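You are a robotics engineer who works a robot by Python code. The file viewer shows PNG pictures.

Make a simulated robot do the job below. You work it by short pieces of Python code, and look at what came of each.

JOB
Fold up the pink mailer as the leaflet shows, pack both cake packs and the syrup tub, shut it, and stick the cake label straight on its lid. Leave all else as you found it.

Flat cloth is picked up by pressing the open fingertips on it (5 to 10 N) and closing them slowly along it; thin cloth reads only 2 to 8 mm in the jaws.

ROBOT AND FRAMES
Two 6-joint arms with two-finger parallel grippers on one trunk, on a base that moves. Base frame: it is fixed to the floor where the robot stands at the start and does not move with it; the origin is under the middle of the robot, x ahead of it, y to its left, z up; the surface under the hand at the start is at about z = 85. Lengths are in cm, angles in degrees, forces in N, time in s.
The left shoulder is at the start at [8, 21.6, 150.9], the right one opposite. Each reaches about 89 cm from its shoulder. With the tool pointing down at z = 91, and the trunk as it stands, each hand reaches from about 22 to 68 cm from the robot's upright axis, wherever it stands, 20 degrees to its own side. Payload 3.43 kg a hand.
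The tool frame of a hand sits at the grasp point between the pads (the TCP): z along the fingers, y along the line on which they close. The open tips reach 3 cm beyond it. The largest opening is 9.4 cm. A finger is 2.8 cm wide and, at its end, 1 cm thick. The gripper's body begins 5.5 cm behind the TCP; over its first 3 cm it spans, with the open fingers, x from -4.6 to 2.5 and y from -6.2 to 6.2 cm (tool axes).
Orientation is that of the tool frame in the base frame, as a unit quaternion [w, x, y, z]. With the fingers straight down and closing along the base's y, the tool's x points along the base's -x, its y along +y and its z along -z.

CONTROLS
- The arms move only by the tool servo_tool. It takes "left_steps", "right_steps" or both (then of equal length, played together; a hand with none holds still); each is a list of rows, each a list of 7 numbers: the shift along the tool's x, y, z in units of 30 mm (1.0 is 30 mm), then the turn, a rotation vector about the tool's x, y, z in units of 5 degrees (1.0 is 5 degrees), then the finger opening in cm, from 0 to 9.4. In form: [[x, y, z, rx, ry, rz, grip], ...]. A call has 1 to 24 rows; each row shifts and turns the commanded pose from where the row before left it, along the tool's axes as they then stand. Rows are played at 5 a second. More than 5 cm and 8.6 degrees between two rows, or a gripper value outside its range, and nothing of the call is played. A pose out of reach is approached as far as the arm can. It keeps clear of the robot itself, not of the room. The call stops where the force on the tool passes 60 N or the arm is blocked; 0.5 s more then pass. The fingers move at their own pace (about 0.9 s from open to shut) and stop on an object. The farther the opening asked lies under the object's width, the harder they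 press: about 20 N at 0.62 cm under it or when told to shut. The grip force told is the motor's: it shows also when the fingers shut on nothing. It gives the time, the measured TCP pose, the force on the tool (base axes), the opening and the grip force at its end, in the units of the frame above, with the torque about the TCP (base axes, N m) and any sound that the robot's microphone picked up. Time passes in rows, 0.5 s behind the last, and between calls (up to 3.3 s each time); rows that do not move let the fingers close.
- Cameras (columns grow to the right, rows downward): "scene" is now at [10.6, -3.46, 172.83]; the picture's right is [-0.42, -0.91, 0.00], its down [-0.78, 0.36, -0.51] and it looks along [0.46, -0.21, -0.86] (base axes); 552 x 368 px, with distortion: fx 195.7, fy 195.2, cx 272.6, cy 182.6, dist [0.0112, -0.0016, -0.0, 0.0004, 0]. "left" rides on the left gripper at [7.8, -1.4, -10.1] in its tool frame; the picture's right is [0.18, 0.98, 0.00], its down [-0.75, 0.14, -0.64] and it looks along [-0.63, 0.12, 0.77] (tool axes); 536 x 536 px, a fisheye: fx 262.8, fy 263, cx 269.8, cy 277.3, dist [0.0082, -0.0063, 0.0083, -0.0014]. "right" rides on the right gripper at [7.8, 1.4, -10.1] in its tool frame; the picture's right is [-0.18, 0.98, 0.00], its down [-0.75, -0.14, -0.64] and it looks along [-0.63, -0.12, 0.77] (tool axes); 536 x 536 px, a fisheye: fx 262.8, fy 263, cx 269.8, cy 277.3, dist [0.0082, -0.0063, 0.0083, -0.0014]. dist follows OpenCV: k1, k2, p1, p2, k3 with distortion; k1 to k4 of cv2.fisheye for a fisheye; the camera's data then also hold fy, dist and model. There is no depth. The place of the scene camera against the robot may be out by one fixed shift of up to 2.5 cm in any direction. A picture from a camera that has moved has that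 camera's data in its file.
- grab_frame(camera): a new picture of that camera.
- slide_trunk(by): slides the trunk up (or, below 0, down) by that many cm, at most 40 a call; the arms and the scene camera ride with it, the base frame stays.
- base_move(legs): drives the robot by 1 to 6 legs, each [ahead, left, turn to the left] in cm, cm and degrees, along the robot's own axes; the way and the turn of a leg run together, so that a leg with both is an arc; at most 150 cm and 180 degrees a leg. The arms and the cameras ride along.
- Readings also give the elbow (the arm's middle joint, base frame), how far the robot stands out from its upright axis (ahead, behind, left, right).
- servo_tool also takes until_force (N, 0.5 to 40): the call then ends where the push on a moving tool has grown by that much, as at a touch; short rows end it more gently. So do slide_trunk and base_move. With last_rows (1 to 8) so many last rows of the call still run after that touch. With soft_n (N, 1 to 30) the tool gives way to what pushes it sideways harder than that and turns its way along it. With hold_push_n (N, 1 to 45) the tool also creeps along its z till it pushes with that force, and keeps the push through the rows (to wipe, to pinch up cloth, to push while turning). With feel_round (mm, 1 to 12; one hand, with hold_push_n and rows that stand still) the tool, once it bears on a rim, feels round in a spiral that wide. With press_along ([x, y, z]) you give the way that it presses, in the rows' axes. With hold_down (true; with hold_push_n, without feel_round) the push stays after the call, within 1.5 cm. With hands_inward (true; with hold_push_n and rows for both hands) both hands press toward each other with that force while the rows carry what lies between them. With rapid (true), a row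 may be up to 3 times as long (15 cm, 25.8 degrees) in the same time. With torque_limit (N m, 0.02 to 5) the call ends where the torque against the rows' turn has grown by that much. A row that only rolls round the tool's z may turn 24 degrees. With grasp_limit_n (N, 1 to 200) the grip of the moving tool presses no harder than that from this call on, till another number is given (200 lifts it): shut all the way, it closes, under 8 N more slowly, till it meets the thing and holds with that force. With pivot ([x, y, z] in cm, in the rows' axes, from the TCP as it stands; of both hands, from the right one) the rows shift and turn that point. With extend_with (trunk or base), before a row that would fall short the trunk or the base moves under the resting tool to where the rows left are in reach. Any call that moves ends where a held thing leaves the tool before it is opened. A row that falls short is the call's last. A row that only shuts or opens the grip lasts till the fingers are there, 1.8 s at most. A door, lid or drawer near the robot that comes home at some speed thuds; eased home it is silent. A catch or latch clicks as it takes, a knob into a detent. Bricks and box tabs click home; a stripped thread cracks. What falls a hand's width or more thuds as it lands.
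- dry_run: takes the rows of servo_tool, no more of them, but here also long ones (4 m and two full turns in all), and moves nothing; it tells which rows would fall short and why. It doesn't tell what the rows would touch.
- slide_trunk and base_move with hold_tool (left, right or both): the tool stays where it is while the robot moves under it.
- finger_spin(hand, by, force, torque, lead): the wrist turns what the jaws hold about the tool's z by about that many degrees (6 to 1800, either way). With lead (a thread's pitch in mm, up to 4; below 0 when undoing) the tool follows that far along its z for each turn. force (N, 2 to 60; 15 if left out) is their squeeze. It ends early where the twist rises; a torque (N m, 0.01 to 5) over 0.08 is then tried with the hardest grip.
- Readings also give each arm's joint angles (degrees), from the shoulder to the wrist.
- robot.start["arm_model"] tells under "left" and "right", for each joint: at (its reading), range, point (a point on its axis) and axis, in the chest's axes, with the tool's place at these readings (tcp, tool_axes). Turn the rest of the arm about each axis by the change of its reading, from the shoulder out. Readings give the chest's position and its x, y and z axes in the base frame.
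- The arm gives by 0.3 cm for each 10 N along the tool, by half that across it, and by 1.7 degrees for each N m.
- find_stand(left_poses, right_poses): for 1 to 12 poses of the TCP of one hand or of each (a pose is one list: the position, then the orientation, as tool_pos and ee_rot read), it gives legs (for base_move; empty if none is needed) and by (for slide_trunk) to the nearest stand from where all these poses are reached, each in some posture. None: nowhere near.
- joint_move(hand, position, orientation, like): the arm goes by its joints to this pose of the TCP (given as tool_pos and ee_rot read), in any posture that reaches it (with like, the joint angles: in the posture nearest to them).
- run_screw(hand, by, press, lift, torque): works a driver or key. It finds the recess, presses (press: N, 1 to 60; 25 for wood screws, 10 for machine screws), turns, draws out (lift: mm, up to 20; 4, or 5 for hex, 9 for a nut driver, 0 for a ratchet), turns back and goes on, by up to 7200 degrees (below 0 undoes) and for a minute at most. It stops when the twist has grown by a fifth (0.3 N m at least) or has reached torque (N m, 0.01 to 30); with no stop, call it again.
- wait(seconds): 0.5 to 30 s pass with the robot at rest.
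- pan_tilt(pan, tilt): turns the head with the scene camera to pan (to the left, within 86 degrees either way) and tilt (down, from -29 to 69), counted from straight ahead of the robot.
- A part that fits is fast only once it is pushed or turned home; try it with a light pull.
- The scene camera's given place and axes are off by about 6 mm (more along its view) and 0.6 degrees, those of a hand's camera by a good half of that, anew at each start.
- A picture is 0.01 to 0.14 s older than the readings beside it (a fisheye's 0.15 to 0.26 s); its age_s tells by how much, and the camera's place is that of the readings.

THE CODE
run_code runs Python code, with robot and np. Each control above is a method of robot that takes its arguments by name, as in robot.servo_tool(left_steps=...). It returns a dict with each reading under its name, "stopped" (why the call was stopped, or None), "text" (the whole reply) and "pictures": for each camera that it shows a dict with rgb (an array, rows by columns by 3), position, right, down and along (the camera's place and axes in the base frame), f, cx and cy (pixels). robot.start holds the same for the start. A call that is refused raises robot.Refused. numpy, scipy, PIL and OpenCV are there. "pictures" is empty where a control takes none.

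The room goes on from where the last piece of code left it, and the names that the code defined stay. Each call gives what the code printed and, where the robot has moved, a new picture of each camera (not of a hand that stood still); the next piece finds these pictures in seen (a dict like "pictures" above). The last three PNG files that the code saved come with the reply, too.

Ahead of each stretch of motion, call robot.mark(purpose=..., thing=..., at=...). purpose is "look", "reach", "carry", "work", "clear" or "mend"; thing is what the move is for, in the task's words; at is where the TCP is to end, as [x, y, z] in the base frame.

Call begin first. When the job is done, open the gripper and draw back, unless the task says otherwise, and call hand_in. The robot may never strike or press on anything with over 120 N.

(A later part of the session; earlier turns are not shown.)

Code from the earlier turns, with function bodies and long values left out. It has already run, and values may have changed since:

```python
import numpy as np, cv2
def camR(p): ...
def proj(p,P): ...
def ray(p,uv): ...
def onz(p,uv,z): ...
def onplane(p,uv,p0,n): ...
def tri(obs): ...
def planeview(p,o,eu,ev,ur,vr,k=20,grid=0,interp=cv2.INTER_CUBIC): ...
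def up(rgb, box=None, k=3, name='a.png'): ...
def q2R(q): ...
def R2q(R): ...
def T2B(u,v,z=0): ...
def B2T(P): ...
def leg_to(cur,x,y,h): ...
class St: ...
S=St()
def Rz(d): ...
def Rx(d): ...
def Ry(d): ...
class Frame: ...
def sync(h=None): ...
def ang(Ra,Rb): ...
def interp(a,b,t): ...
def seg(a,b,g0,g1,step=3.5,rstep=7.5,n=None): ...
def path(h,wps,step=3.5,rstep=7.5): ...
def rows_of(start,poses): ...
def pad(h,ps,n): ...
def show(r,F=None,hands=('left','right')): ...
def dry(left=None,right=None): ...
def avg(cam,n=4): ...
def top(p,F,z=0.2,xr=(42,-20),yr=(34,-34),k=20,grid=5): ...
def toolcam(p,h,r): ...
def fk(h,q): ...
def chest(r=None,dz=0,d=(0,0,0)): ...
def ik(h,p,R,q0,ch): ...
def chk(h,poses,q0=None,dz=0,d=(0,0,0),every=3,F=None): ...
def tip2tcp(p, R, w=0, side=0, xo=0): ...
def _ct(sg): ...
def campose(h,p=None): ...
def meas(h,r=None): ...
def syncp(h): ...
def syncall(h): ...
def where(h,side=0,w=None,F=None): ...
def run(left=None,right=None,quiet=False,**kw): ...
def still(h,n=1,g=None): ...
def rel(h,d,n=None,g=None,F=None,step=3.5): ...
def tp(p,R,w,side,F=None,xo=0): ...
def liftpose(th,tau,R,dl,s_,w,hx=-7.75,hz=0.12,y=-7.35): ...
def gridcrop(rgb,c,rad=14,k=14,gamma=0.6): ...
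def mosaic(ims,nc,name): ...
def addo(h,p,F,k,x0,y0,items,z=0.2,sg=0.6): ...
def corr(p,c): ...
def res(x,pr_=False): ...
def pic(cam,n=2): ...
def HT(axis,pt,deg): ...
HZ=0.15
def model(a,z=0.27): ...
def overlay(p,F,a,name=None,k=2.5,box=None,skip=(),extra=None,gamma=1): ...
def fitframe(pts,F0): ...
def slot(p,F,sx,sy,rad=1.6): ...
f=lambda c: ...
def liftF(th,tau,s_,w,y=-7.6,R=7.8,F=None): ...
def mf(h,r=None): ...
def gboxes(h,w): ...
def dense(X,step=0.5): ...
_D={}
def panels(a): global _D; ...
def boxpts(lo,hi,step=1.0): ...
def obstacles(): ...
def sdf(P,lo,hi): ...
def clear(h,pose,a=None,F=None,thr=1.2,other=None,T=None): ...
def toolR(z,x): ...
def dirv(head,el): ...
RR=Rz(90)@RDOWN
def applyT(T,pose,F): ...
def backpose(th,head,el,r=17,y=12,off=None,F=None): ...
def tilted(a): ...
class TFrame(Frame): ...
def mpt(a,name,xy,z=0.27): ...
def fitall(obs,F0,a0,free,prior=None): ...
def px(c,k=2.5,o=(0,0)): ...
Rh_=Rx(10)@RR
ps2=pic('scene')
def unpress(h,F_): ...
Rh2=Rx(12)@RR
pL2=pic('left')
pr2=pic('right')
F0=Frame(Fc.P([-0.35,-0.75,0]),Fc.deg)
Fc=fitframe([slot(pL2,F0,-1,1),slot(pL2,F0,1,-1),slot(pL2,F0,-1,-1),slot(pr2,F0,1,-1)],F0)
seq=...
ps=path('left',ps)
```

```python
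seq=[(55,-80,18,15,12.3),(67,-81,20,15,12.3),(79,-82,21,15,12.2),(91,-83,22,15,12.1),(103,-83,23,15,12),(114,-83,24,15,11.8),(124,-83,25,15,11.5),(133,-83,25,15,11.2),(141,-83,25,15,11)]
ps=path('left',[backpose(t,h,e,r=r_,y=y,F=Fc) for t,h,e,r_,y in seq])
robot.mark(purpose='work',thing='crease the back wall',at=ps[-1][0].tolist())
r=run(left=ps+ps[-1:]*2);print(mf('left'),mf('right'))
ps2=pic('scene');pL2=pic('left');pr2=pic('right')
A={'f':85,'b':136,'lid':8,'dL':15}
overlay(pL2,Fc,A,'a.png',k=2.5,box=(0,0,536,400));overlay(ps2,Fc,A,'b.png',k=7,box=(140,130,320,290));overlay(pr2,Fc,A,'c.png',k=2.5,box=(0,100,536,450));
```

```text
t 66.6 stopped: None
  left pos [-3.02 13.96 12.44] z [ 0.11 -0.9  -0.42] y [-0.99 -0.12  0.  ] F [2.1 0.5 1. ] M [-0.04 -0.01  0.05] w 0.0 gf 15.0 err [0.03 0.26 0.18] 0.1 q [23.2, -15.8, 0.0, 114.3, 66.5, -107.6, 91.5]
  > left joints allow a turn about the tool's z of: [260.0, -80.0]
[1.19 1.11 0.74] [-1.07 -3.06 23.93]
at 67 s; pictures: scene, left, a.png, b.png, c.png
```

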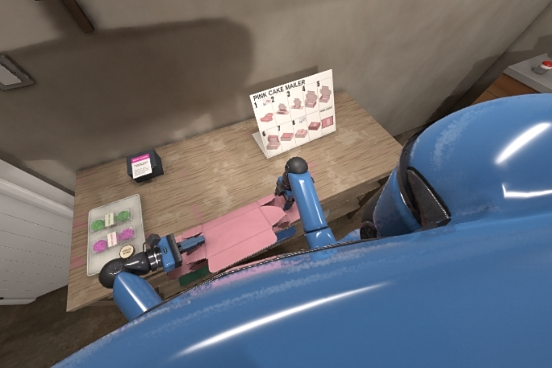

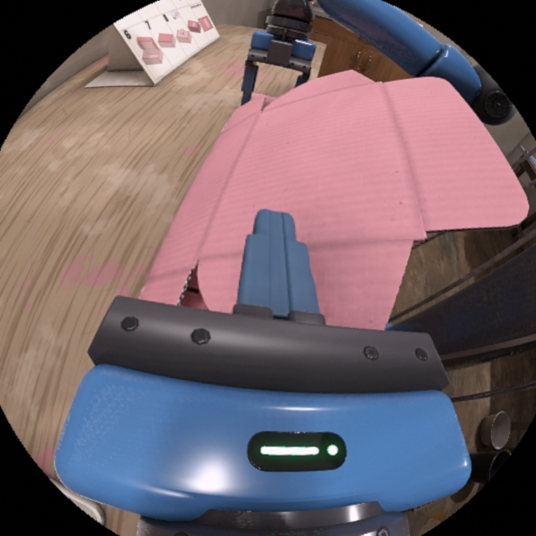

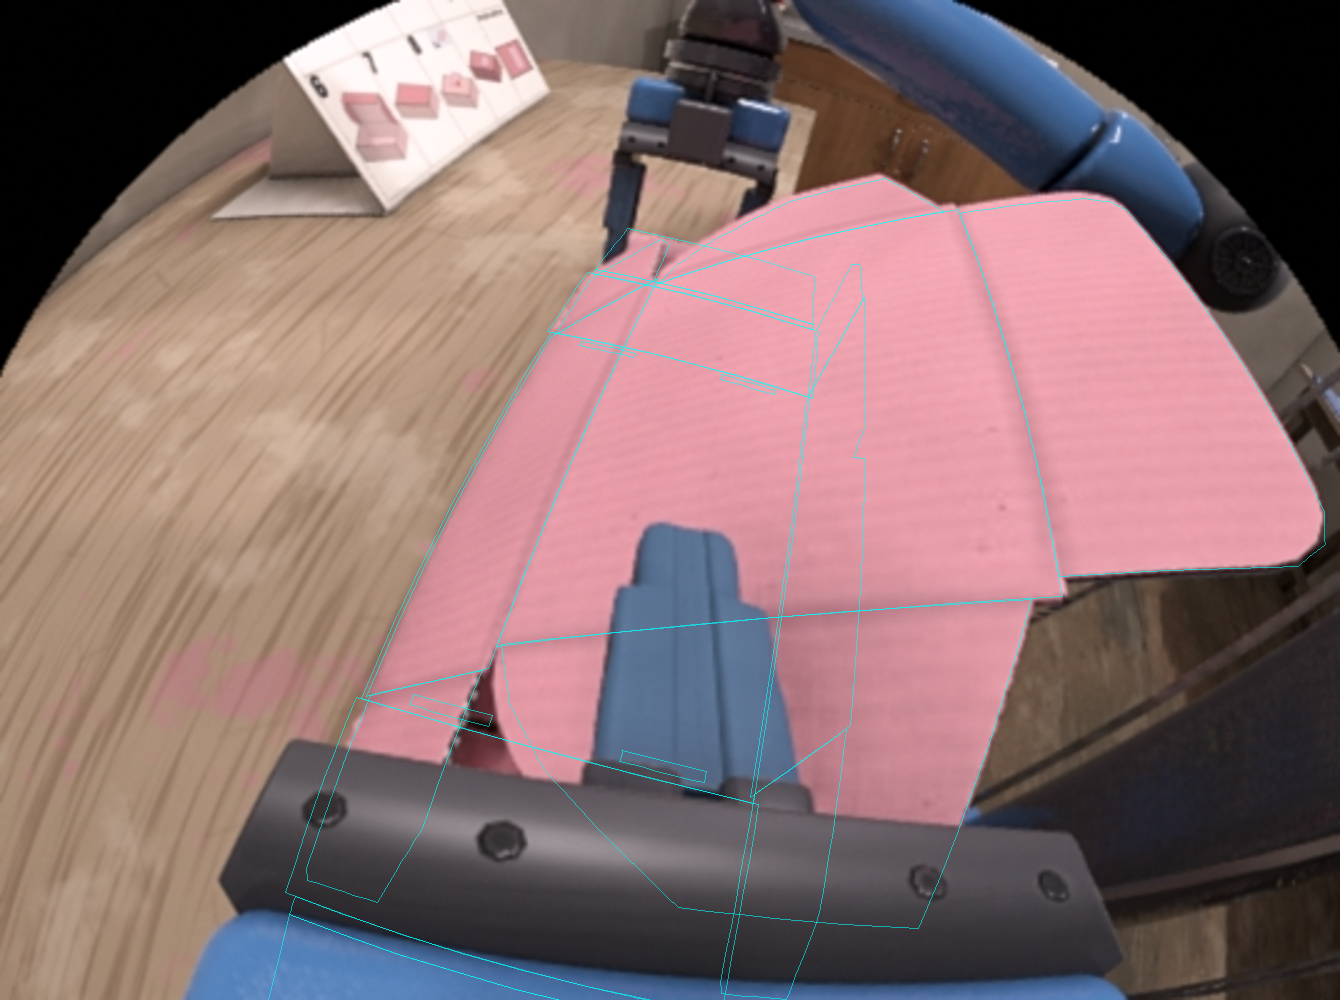

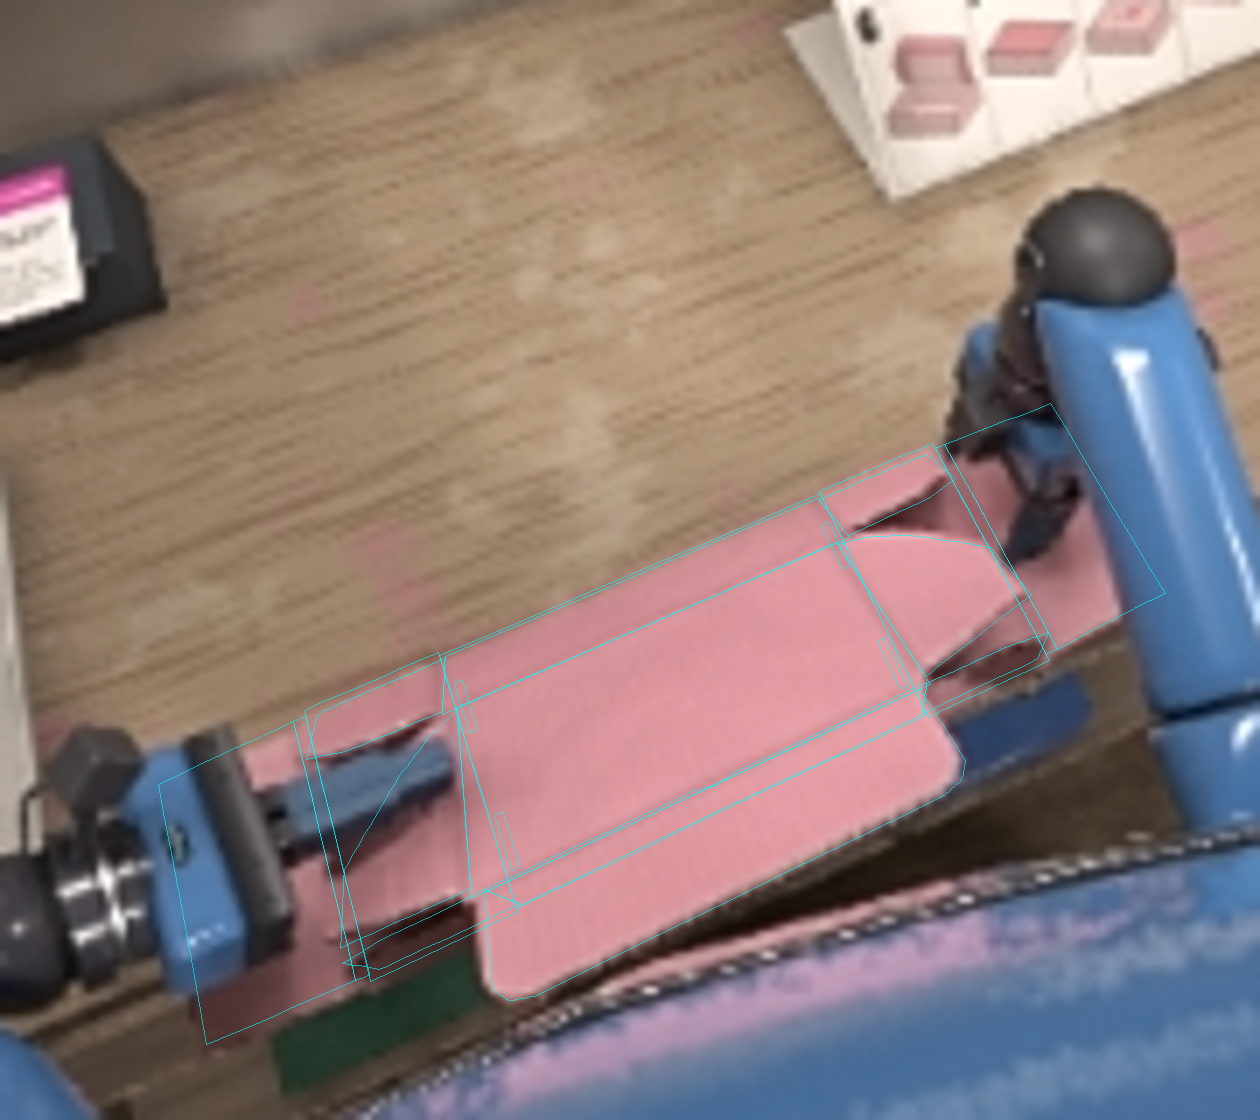

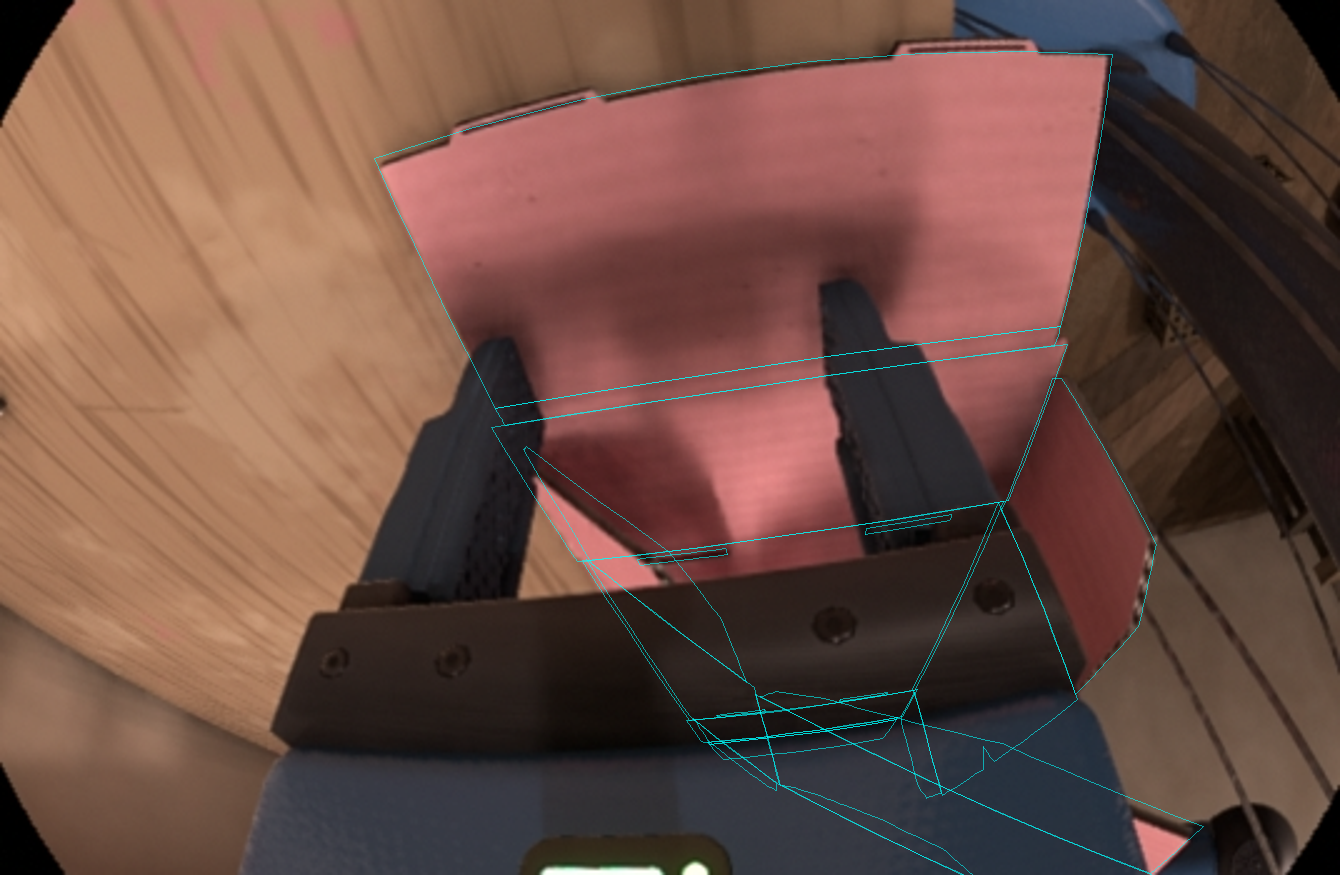

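```python
ps=path('left',[backpose(t,-83,25,r=15,y=11,F=Fc) for t in (146,150)])
robot.mark(purpose='work',thing='crease the back wall',at=ps[-1][0].tolist())
r=run(left=ps+ps[-1:]*2,quiet=True);print(mf('left'),mf('right'))
pL2=pic('left');overlay(pL2,Fc,{'f':85,'b':144,'lid':9,'dL':15},'a.png',k=2.5,box=(0,0,536,400))
seq=[(139,-83,25,15,11.2),(126,-83,25,15,11.6),(113,-83,24,14.5,12),(100,-83,24,14,12.5),(90,-83,24,14,13),(80,-83,24,14,13.5)]
ps=path('left',[backpose(t,h,e,r=r_,y=y,F=Fc) for t,h,e,r_,y in seq])
robot.mark(purpose='clear',thing='ease off the back wall',at=ps[-1][0].tolist())
r=run(left=ps+ps[-1:]*2);print(mf('left'),mf('right'))
ps2=pic('scene');pL2=pic('left');pr2=pic('right')
A={'f':85,'b':90,'lid':0,'dL':12}
overlay(pL2,Fc,A,'b.png',k=2.5,box=(0,0,536,400));overlay(ps2,Fc,A,'c.png',k=7,box=(140,130,320,290));
```

```text
[ 2.85 -0.22  2.71] [-0.43 -2.1  24.42]
t 69.9 stopped: None
  left pos [11.27 16.1  14.93] z [ 0.11 -0.91 -0.4 ] y [-0.99 -0.12 -0.  ] F [0.4 0.1 0.8] M [-0.   -0.02 -0.01] w 0.0 gf 15.1 err [ 0.12 -0.12 -0.01] 0.3 q [18.6, 6.9, 0.0, 94.8, 68.0, -104.5, 96.5]
  > left joints allow a turn about the tool's z of: [260.0, -70.0]
[ 0.23 -0.23 -0.27] [-2.59 -2.75 26.49]
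at 70 s; pictures: scene, left, a.png, b.png, c.png
```

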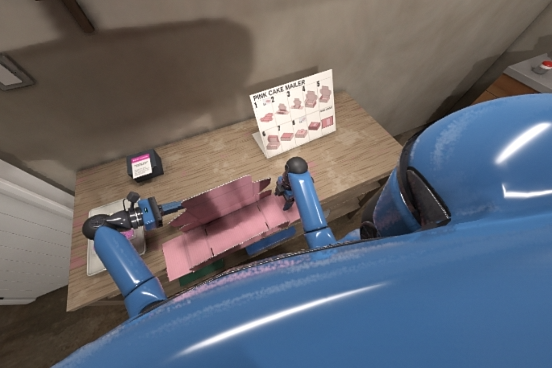

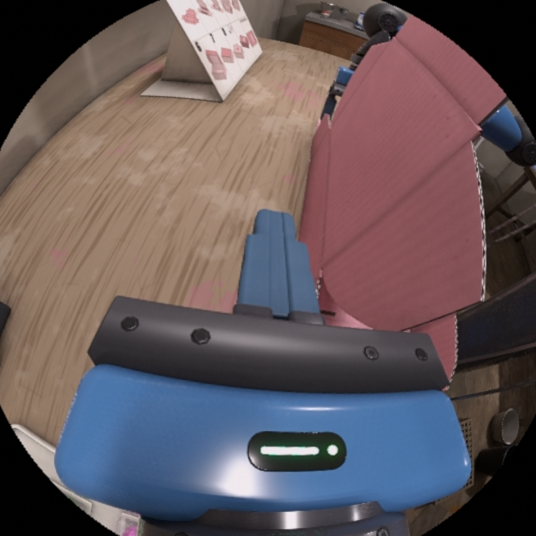

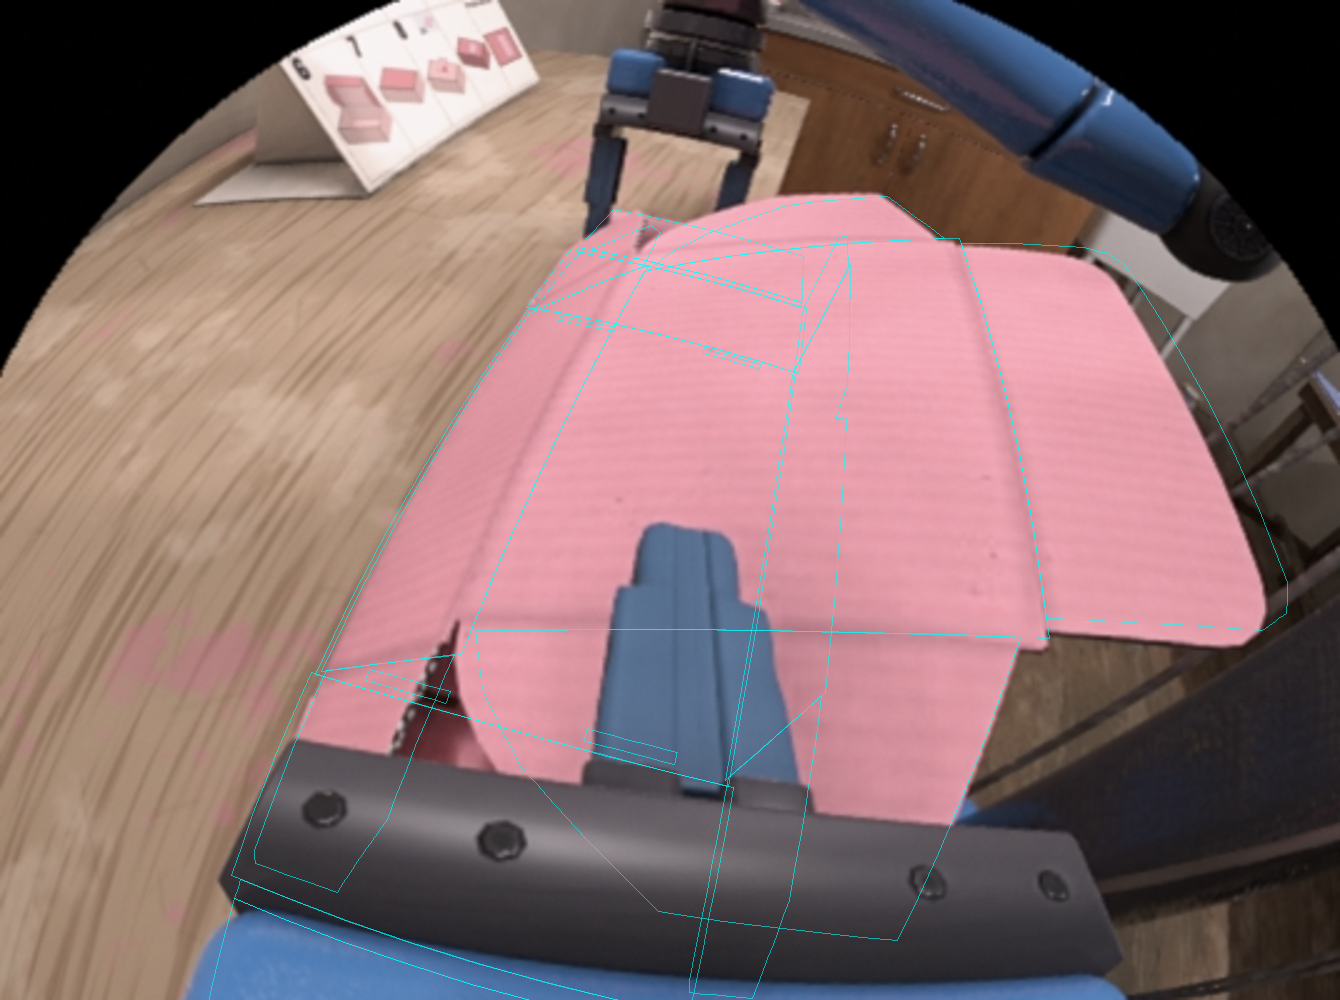

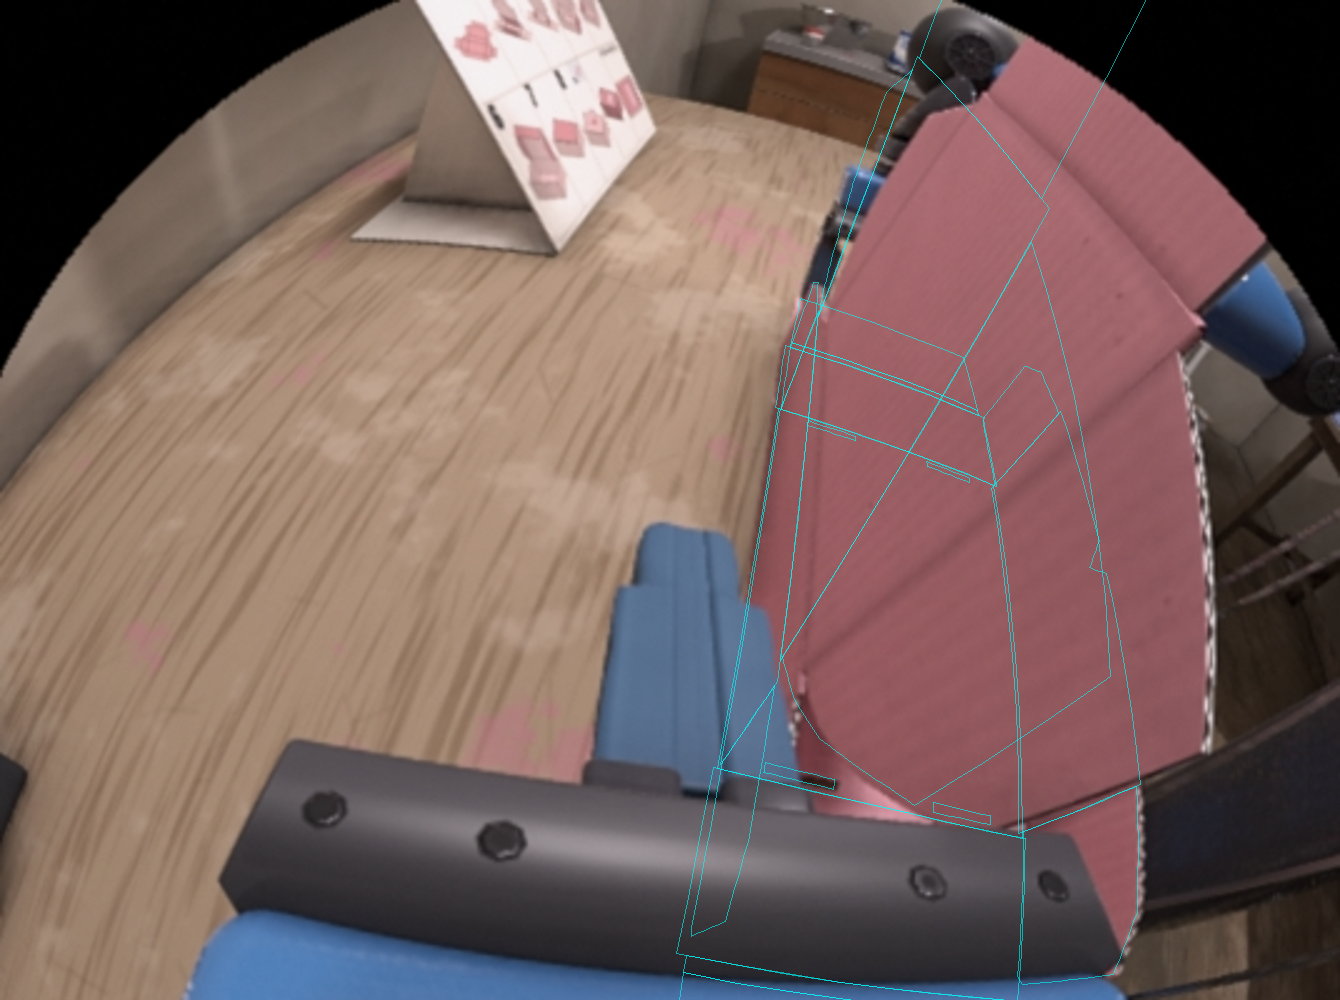

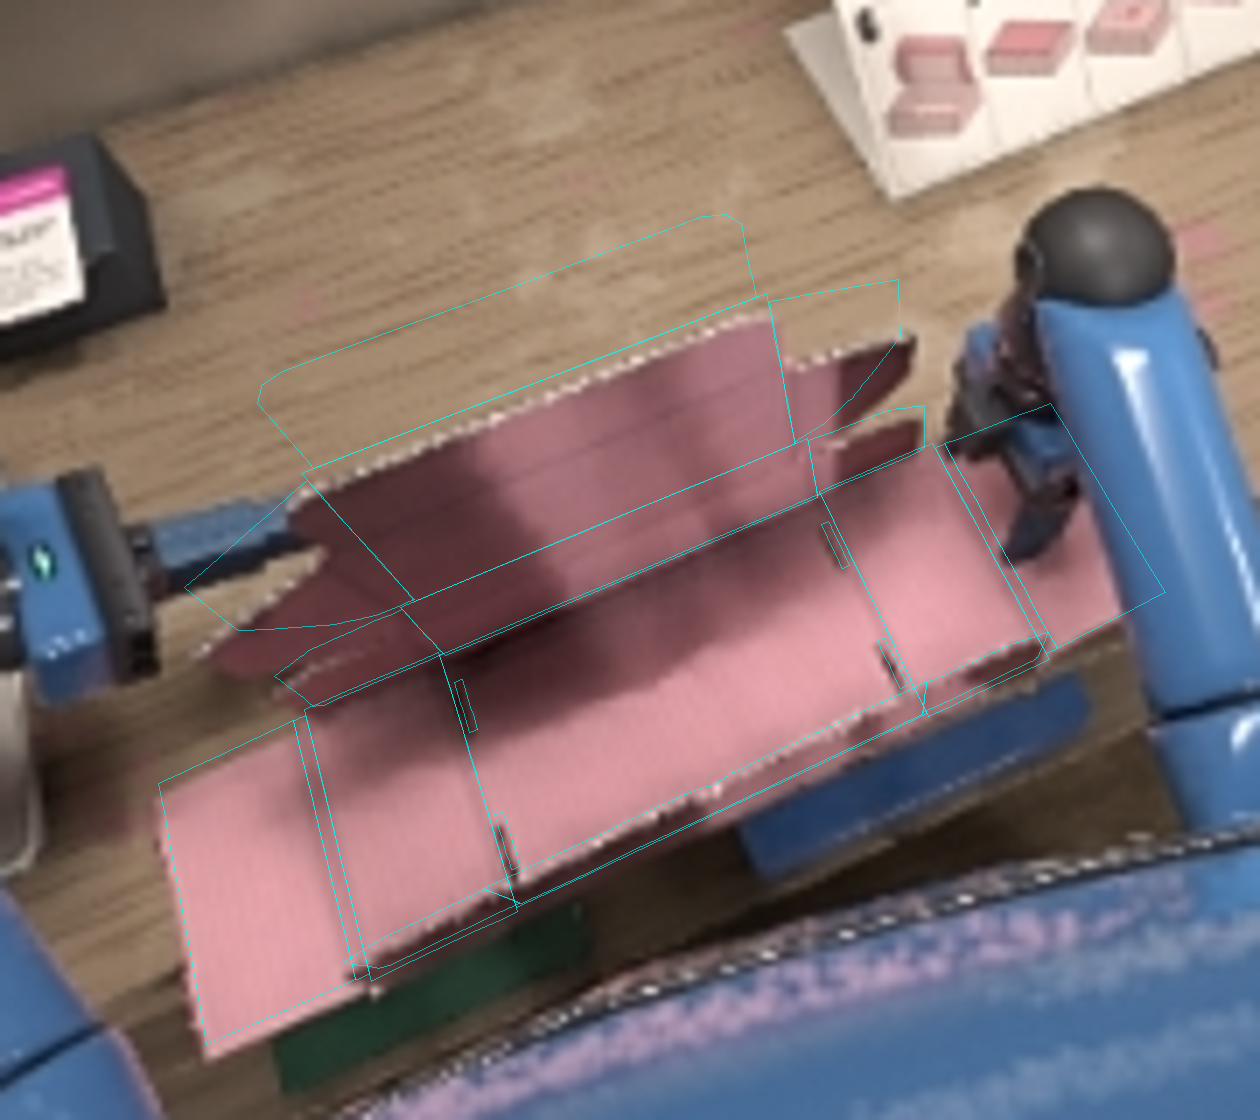

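```python
ob=[(pL2,px((1203,325)),'lid',(31.2,11.15),0.0),(pL2,px((1207,752)),'dL',(28.1,18.05),0.0),(pL2,px((802,672)),'lid',(15.8,11.15),0.0),(pL2,px((978,100)),'lid',(31.2,-11.15),0.0),(pL2,px((930,113)),'dR',(28.1,-18.05),0.0),
 (ps2,px((913,338),7,(140,130)),'dR',(28.1,-18.05)),(ps2,px((203,655),7,(140,130)),'dL',(28.1,18.05)),(ps2,px((763,316),7,(140,130)),'t',(38.2,-10)),(ps2,px((290,510),7,(140,130)),'t',(38.2,10)),(ps2,px((918,420),7,(140,130)),'ebR',(13.9,-19.4)),
 (ps2,px((464,711),7,(140,130)),'base',(4.18,11.65)),(ps2,px((508,850),7,(140,130)),'base',(-4.18,11.65)),(ps2,px((838,548),7,(140,130)),'base',(4.18,-11.65)),(ps2,px((889,666),7,(140,130)),'base',(-4.18,-11.65)),(ps2,px((207,1057),7,(140,130)),'iL',(-7.3,28.35)),(ps2,px((158,797),7,(140,130)),'iL',(7.3,28.35))]
A,_,Fn=fitall(ob,Fc,{'f':85,'b':95,'lid':8,'dL':10},['x','y','yaw','b','lid','dL','dR','t'])
overlay(pL2,Fn,A,'b.png',k=2.5,box=(0,0,536,400));overlay(ps2,Fn,A,'c.png',k=7,box=(140,130,320,290));
```

```text
{'x': -0.08, 'y': 0.14, 'yaw': 1.04, 'b': 94.92, 'lid': 5.82, 'dL': 6.47, 'dR': 1.05, 't': 4.84} res [0.8, -0.8, 0.3, 0.4, -0.4, -0.1, 2.4, -3.9, 0.4, 0.2, 0.7, -1.7, -1.5, -1.2, 0.9, -0.2, 0.4, -0.3, 0.5, -1.3, -0.1, 0.1, -0.0, -0.6, -0.9, -0.5, 0.2, -0.6, 0.3, -0.2, -0.3, -0.2]
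at 70 s; pictures: b.png, c.png
```

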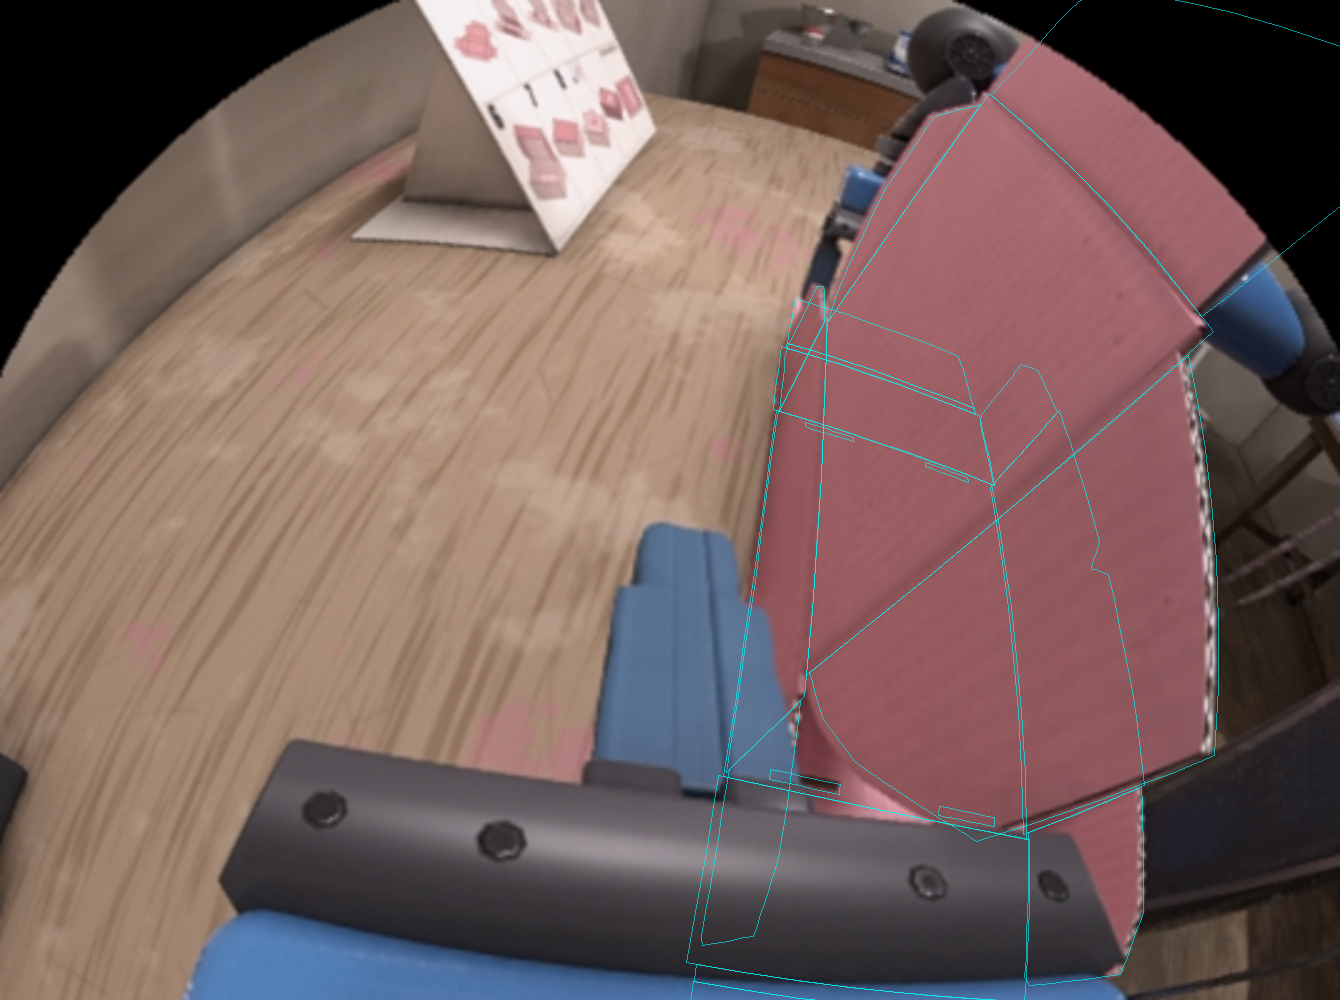

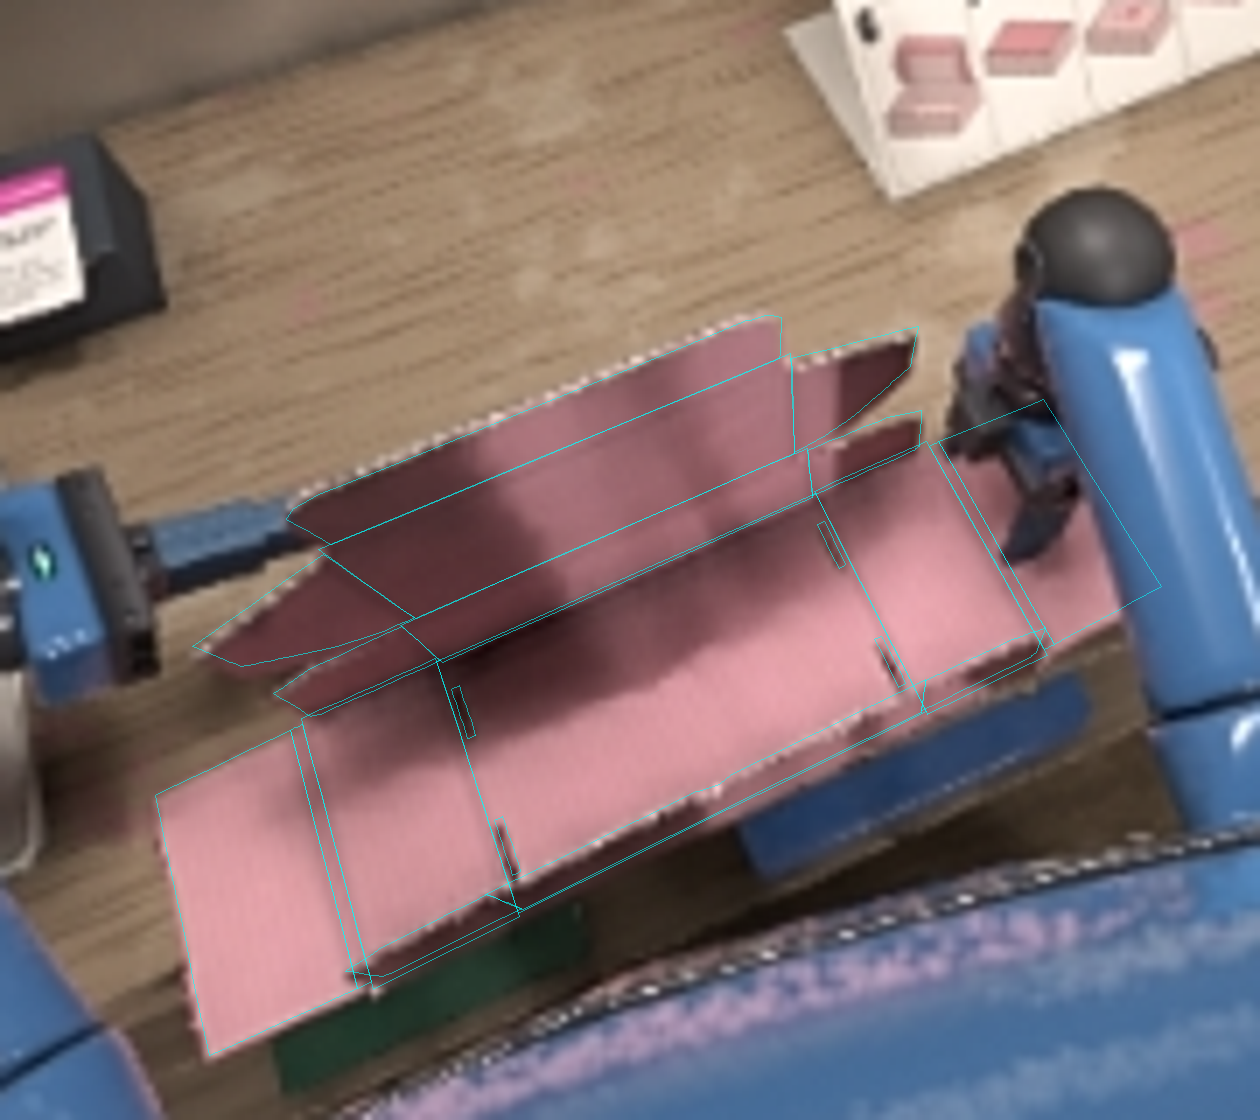

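```python
Fc=Fn;S.F=Fc;A0=dict(A);A0['f']=85
def earpose(sx,sy,th,de,io,h,r,w,cam=1,F=None,off=0):
    # sx: +1 back, -1 front; sy: +1 left, -1 right; io: lean from the wall's up direction toward the ear's tip; cam=+1: camera on the hinge side
    Tw=HT([0,-sx,0],[sx*7.8,0,HZ],th);T=Tw@HT([sy,0,0],[0,sy*11.95,HZ],de)
    i=np.radians(io);hh=np.array([sx,0,0.]);rr=np.array([0,sy,0.])
    z=-(np.sin(i)*rr+np.cos(i)*hh);x=cam*(np.sin(i)*hh-np.cos(i)*rr)
    p=np.array([sx*(7.8+h),sy*(11.95+r),HZ+off])
    return tp(T[:3,:3]@p+T[:3,3],T[:3,:3]@toolR(z,x),w,0,F or Fc)
syncp('left')
def withA(**k): a=dict(A0);a.update(k);return a
entry=[tp([11.3,20.8,12.5],toolR(dirv(-86,26),[0,0,1]),3,0,Fc),earpose(1,1,93,0,62,7,9.5,3.5),earpose(1,1,93,0,62,4.2,3.6,3.0)]
E1=path('left',entry,step=3)
for p in E1: print(clear('left',p,A0,Fc,thr=0.9))
seq=[(87,3,62,3.9,3.4,1.5),(82,12,61,3.9,3.4,1.4),(80,25,57,3.9,3.5,1.4),(80,40,52,3.9,3.7,1.4),(81,55,47,3.9,3.9,1.4),(82,70,43,3.9,4.1,1.4),(84,85,40,3.9,4.2,1.4),(85,100,40,3.9,4.2,1.4),(86,115,40,3.9,4.2,1.4),(88,133,40,3.9,4.2,1.4)]
W1=[earpose(1,1,*x) for x in seq]
for x,p in zip(seq,W1): print(x,clear('left',p,withA(b=x[0],ebL=x[1]),Fc,thr=1.5))
chk('left',E1+W1,every=2)
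```

```text
[]
[]
[]
[]
[]
[]
[]
[]
[]
(87, 3, 62, 3.9, 3.4, 1.5) ['ebL:f-u 0.6']
(82, 12, 61, 3.9, 3.4, 1.4) ['ebL:f+ 0.5']
(80, 25, 57, 3.9, 3.5, 1.4) ['ebL:f+u 0.5']
(80, 40, 52, 3.9, 3.7, 1.4) ['ebL:f+u 0.5', 'dL:cam 0.8']
(81, 55, 47, 3.9, 3.9, 1.4) ['ebL:f+u 0.5', 'dL:cam 0.6']
(82, 70, 43, 3.9, 4.1, 1.4) ['ebL:f-u 0.5', 'dL:cam 1.3']
(84, 85, 40, 3.9, 4.2, 1.4) ['ebL:f- 0.5']
(85, 100, 40, 3.9, 4.2, 1.4) ['ebL:f+ 0.5']
(86, 115, 40, 3.9, 4.2, 1.4) ['ebL:f+u 0.5']
(88, 133, 40, 3.9, 4.2, 1.4) ['b:f+ 1.0', 'lid:body 0.8', 'ebL:f- 0.5']
0 [  22.    9.   93.   67. -108.   94.] e0.00 mg7 dq3 elb [-20.  26.  21.] wr [10. 37. 23.] 
2 [  28.   12.   88.   66. -114.   89.] e0.00 mg1 dq3 elb [-19.  28.  21.] wr [10. 42. 23.] BAD
3 [  29.   10.   87.   64. -115.   85.] e0.00 mg0 dq4 elb [-20.  27.  21.] wr [ 9. 42. 21.] BAD
4 [  29.    9.   86.   62. -115.   80.] e0.00 mg0 dq5 elb [-20.  27.  21.] wr [ 8. 42. 20.] BAD
5 [  30.    8.   85.   60. -115.   76.] e0.00 mg0 dq5 elb [-21.  27.  20.] wr [ 7. 42. 18.] BAD
6 [  28.    6.   85.   60. -112.   76.] e0.00 mg3 dq3 elb [-22.  26.  20.] wr [ 7. 40. 17.] 
8 [  22.    4.   84.   60. -106.   76.] e0.00 mg9 dq3 elb [-23.  25.  20.] wr [ 7. 36. 15.] 
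10 [  22.    1.   89.   59. -101.   93.] e0.00 mg14 dq10 elb [-25.  24.  20.] wr [ 5. 35. 16.] 
12 [ 15. -15. 113.  43. -82. 120.] e0.00 mg33 dq15 elb [-34.  22.  20.] wr [-3. 29. 21.] 
14 [-10. -23. 124.   8. -67. 171.] e0.00 mg1 dq29 elb [-39.  25.  21.] wr [-8. 19. 24.] BAD
15 [-24. -22. 124. -11. -70. 201.] e0.00 mg-29 dq30 elb [-38.  27.  21.] wr [-9. 14. 24.] BAD
16 [-35. -18. 121. -26. -79. 226.] e0.00 mg-54 dq24 elb [-35.  27.  20.] wr [-9.  9. 24.] BAD
17 [-41. -12. 115. -34. -89. 243.] e0.00 mg-71 dq18 elb [-31.  25.  20.] wr [-8.  4. 23.] BAD
18 [ -45.   -3.  106.  -39. -100.  261.] e0.00 mg-89 dq17 elb [-28.  22.  19.] wr [-6. -1. 23.] BAD
at 70 s; pictures: none, as the robot has not moved
```

```python
def earT(sx,sy,th,de): return HT([0,-sx,0],[sx*7.8,0,HZ],th)@HT([sy,0,0],[0,sy*11.95,HZ],de)
def pushpose(T,xy,R,w,side,F=None,gap=0.3,zs=(3.0,)):
    # finger 'side' touches the panel's outer (under) face with its foremost tip corner at flat point xy
    n=T[:3,2];P=T[:3,:3]@np.array([xy[0],xy[1],HZ-gap])+T[:3,3]
    ys=[side*w/2,side*(w/2+1)] if side else [-1-w/2,1+w/2]
    C=np.array([[x,y,z] for x in (-1.4,1.4) for y in ys for z in zs])@R.T
    d=C@n;wt=np.exp((d-d.max())/0.25);c=(C*wt[:,None]).sum(0)/wt.sum();c=c+n*(d.max()-c@n)
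    return (F or Fc).pose(P-c,R)+(w,)
def backear(sy,F):
    seq=[(87,8,62,3.9,3.4,1.6),(83,14,61,3.9,3.4,1.4),(81,25,58,3.9,3.6,1.4),(80,37,55,3.9,3.9,1.4),(81,49,52,3.7,4.3,1.4)]
    W=[(x[0],x[1],earpose(1,sy,*x,F=F)) for x in seq]
    for th,de,hd,io,w in [(86,62,-42,50,2.4),(88,76,-42,48,3.4),(88,90,-42,46,4),(87,104,-42,45,4),(86,118,-42,45,4),(84,131,-42,45,4)]:
        R=toolR(dirv(sy*hd,90-io),[0,0,1]);side=int(np.sign(R[:,1]@[1,sy,0]))
        W.append((th,de,pushpose(earT(1,sy,th,de),(7.8+4.2,sy*(11.95+5.2)),R,w,side,F)))
    return W
entry=[tp([10.9,18.0,10.8],toolR(dirv(-80,27),[0,0,1]),0,0,Fc),tp([7.6,18.3,10.0],toolR(dirv(-78,28),[0,0,1]),3.2,0,Fc),earpose(1,1,93,10,62,4.6,3.6,3.2)]
E1=path('left',entry,step=2.2)
for p in E1: print(clear('left',p,A0,Fc,thr=0.9))
W1=backear(1,Fc)
for th,de,p in W1: print(th,de,Fc.inv(p[0]).round(1),clear('left',p,withA(b=th,ebL=de),Fc,thr=1.5))
chk('left',E1+[w[2] for w in W1],every=2)
```

```text
[]
[]
[]
[]
[]
[]
['ebL:f- 0.8']
['ebL:f-u 0.3']
87 8 [ 7.2 17.9  5.5] ['ebL:f+ 0.6']
83 14 [ 7.  17.8  5.6] ['ebL:f+u 0.5']
81 25 [ 6.1 17.5  6. ] ['ebL:f+ 0.5']
80 37 [ 5.  17.   6.3] ['ebL:f- 0.5']
81 49 [ 3.7 16.3  6.4] ['ebL:f+ 0.5']
86 62 [ 0.7 15.8  5.8] ['efL:body -1.1', 'ebL:f- 0.2']
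88 76 [-0.5 14.3  5.5] ['f:body 0.9', 'efL:body -1.3', 'ebL:f- 0.2']
88 90 [-0.9 12.9  5.6] ['f:body 0.2', 'efL:body -1.1', 'ebL:f- 0.3']
87 104 [-0.8 11.6  5.7] ['f:body -0.4', 'efL:body -1.0', 'ebL:f- 0.3']
86 118 [-0.4 10.3  5.8] ['f:body -1.2', 'efL:body -1.0', 'ebL:f- 0.2']
84 131 [0.2 9.1 5.9] ['f:body -1.1', 'efL:body -0.1', 'ebL:f- 0.2']
0 [  21.    7.   94.   67. -105.   95.] e0.00 mg10 dq2 elb [-21.  25.  20.] wr [ 9. 36. 23.] 
2 [  25.    6.   93.   64. -106.   92.] e0.00 mg9 dq2 elb [-22.  26.  20.] wr [ 7. 39. 21.] 
4 [  28.   -0.   99.   63. -107.   92.] e0.00 mg8 dq3 elb [-25.  25.  20.] wr [ 3. 39. 21.] 
6 [  25.   -2.   94.   62. -102.   85.] e0.00 mg13 dq3 elb [-26.  24.  19.] wr [ 3. 37. 17.] 
8 [  23.    1.   87.   61. -102.   85.] e0.00 mg13 dq5 elb [-24.  25.  20.] wr [ 5. 36. 15.] 
10 [ 21.  -7. 101.  55. -92. 103.] e0.00 mg23 dq10 elb [-30.  23.  19.] wr [ 1. 33. 18.] 
12 [ 12. -21. 118.  39. -72. 128.] e0.00 mg29 dq13 elb [-38.  21.  21.] wr [-6. 27. 21.] 
14 [  7. -30. 121.  39. -60. 122.] e0.00 mg26 dq5 elb [-43.  21.  23.] wr [-12.  25.  19.] 
16 [ -4. -30. 122.  30. -58. 135.] e0.00 mg25 dq6 elb [-43.  24.  23.] wr [-12.  21.  20.] 
18 [-11. -27. 121.  25. -55. 144.] e0.00 mg26 dq4 elb [-42.  26.  22.] wr [-11.  19.  20.]
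at 70 s; pictures: none, as the robot has not moved
```

```python
def backear(sy,F,last=131):
    seq=[(87,8,62,3.9,3.4,1.6),(83,14,60,3.9,3.4,1.4),(81,25,57,3.9,3.7,1.4),(80,37,53,3.9,4.1,1.4),(81,49,48,3.9,4.5,1.4)]
    W=[(x[0],x[1],earpose(1,sy,*x,F=F)) for x in seq]
    for th,de,hd,io,w in [(86,62,-42,39,2.0),(88,76,-44,31,3.0),(88,90,-46,27,3.6),(87,104,-46,26,3.8),(86,118,-46,26,3.8),(84,last,-46,26,3.8)]:
        R=toolR(dirv(sy*hd,90-io),[0,0,1]);side=int(np.sign(R[:,1]@[1,sy,0]))
        W.append((th,de,pushpose(earT(1,sy,th,de),(7.8+4.2,sy*(11.95+5.2)),R,w,side,F)))
    return W
W1=backear(1,Fc)
for th,de,p in W1: print(th,de,Fc.inv(p[0]).round(1),clear('left',p,withA(b=th,ebL=de),Fc,thr=1.5))
q=chk('left',E1+[w[2] for w in W1],every=3)
def frontear(sy,F,last=133):
    seq=[(83,3,14,1.5),(82,16,14,1.4),(81,31,12,1.4),(81,46,10,1.4),(82,61,8,1.4),(83,76,5,1.4),(85,91,2,1.4),(85,106,0,1.4),(84,120,0,1.4),(83,last,0,1.4)]
    return [(th,de,earpose(-1,sy,th,de,io,3.8,4.9,w,F=F)) for th,de,io,w in seq]
W2=frontear(1,Fc)
for th,de,p in W2: print(th,de,Fc.inv(p[0]).round(1),clear('left',p,withA(b=91,ebL=88,f=th,efL=de),Fc,thr=1.5))
chk('left',[w[2] for w in W2],q0=q,every=2)
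```

```text
87 8 [ 7.2 17.9  5.5] ['ebL:f+ 0.6']
83 14 [ 7.  17.8  5.7] ['ebL:f+u 0.5']
81 25 [ 6.1 17.6  6. ] ['ebL:f- 0.5']
80 37 [ 4.9 17.1  6.4] ['ebL:f+ 0.5', 'dL:cam 1.3']
81 49 [ 3.7 16.4  6.8] ['ebL:f- 0.5', 'dL:cam 0.9']
86 62 [ 0.9 15.8  6.3] ['efL:body -0.0', 'ebL:f- 0.2']
88 76 [-0.  14.3  6.4] ['efL:body 1.1', 'ebL:f- 0.2']
88 90 [-0.4 12.9  6.6] ['ebL:f- 0.3']
87 104 [-0.3 11.5  6.7] ['ebL:f- 0.2']
86 118 [ 0.  10.2  6.8] ['ebL:f- 0.2']
84 131 [0.6 9.  6.8] ['ebL:f- 0.2']
0 [  21.    7.   94.   67. -105.   95.] e0.00 mg10 dq2 elb [-21.  25.  20.] wr [ 9. 36. 23.] 
3 [  26.    3.   96.   64. -106.   92.] e0.00 mg9 dq3 elb [-24.  25.  20.] wr [ 5. 39. 21.] 
6 [  25.   -2.   94.   62. -102.   85.] e0.00 mg13 dq3 elb [-26.  24.  19.] wr [ 3. 37. 17.] 
9 [ 22.  -1.  92.  58. -99.  93.] e0.00 mg16 dq8 elb [-26.  24.  20.] wr [ 4. 35. 16.] 
12 [ 10. -19. 119.  34. -76. 132.] e0.00 mg28 dq15 elb [-37.  22.  20.] wr [-6. 26. 22.] 
15 [ -7. -21. 125.  16. -82. 144.] e0.00 mg22 dq5 elb [-38.  24.  21.] wr [-7. 20. 25.] 
18 [-16. -17. 123.  12. -83. 153.] e0.00 mg19 dq2 elb [-36.  25.  20.] wr [-6. 15. 25.] 
83 3 [-8.3 17.6  6.8] ['efL:f+u 0.6']
82 16 [-7.2 17.4  7. ] ['efL:f- 0.5']
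81 31 [-6.  16.7  7.2] ['efL:f+ 0.5']
81 46 [-5.  15.7  7.4] ['efL:f- 0.5']
82 61 [-4.1 14.5  7.5] ['efL:f+u 0.5']
83 76 [-3.7 13.2  7.5] ['efL:f-u 0.5']
85 91 [-3.4 11.9  7.4] ['efL:f+ 0.5']
85 106 [-3.7 10.6  7.3] ['efL:f+u 0.5']
84 120 [-4.3  9.5  7.4] ['efL:f+u 0.5']
83 133 [-5.1  8.6  7.3] ['f:f-u 0.9', 'efL:f+u 0.5']
0 [  0. -27. 132.  14. -98.  90.] e0.00 mg15 dq63 elb [-42.  23.  22.] wr [-10.  23.  27.] BAD
2 [  -5.  -21.  130.   10. -105.   68.] e0.00 mg10 dq11 elb [-38.  24.  21.] wr [-7. 20. 27.] 
4 [ -15.  -15.  126.    4. -109.   46.] e0.00 mg6 dq11 elb [-34.  24.  20.] wr [-4. 16. 28.] 
6 [ -23.  -13.  124.   -1. -109.   23.] e0.00 mg6 dq12 elb [-33.  25.  20.] wr [-4. 12. 28.] 
8 [ -29.  -14.  125.   -3. -106.    0.] e0.00 mg9 dq11 elb [-33.  25.  20.] wr [-6.  9. 28.] 
9 [ -32.  -14.  125.   -4. -105.  -10.] e0.00 mg10 dq10 elb [-33.  26.  20.] wr [-8.  9. 28.]
at 70 s; pictures: none, as the robot has not moved
```

```python
def backear(sy,F,last=131):
    seq=[(87,8,62,3.9,3.4,1.6),(83,14,60,3.9,3.4,1.4),(81,25,57,3.9,3.7,1.4),(80,37,53,3.9,4.2,1.4),(81,49,46,4.0,4.8,1.4)]
    W=[(x[0],x[1],earpose(1,sy,*x,F=F)) for x in seq]
    for th,de,hd,io,w in [(84,62,-42,36,1.6),(87,76,-44,29,2.8),(88,90,-46,27,3.6),(87,104,-46,26,3.8),(86,118,-46,26,3.8),(84,last,-46,26,3.8)]:
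        R=toolR(dirv(sy*hd,90-io),[0,0,1]);side=int(np.sign(R[:,1]@[1,sy,0]))
        W.append((th,de,pushpose(earT(1,sy,th,de),(7.8+4.2,sy*(11.95+5.2)),R,w,side,F)))
    return W
W1=backear(1,Fc)
for th,de,p in W1[3:8]: print(th,de,clear('left',p,withA(b=th,ebL=de),Fc,thr=1.5))
entry=[tp([10.9,18.0,10.8],toolR(dirv(-80,27),[0,0,1]),3.0,0,Fc),tp([7.4,18.3,10.2],toolR(dirv(-78,28),[0,0,1]),3.6,0,Fc),earpose(1,1,93,7,62,4.6,3.6,3.6)]
E1=path('left',entry,step=2.2)
for p in E1: print(clear('left',p,A0,Fc,thr=0.9))
robot.mark(purpose='reach',thing='back left ear',at=E1[-1][0].tolist())
r=run(left=E1)
pL2=pic('left');overlay(pL2,Fc,A0,'a.png',k=2.5,box=(0,0,536,400));
```

```text
80 37 ['ebL:f+ 0.5', 'dL:cam 1.4']
81 49 ['ebL:f+ 0.5', 'dL:cam 0.7']
84 62 ['efL:body 0.7', 'ebL:f- 0.2']
87 76 ['efL:body 1.4', 'ebL:f- 0.2', 'dL:cam 1.4']
88 90 ['ebL:f- 0.3']
[]
[]
[]
[]
[]
[]
[]
[]
t 71.9 stopped: None
  left pos [ 6.61 18.36  6.17] z [ 0.14 -0.88 -0.46] y [-0.99 -0.13 -0.06] F [0.1 0.3 0.6] M [-0.02 -0.01 -0.02] w 3.61 gf 0.1 err [-0.11  0.2   0.06] 0.5 q [24.3, -0.6, 0.0, 89.9, 61.7, -101.9, 79.4]
  > left joints allow a turn about the tool's z of: [250.0, -90.0]
at 72 s; pictures: scene, left, a.png
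```

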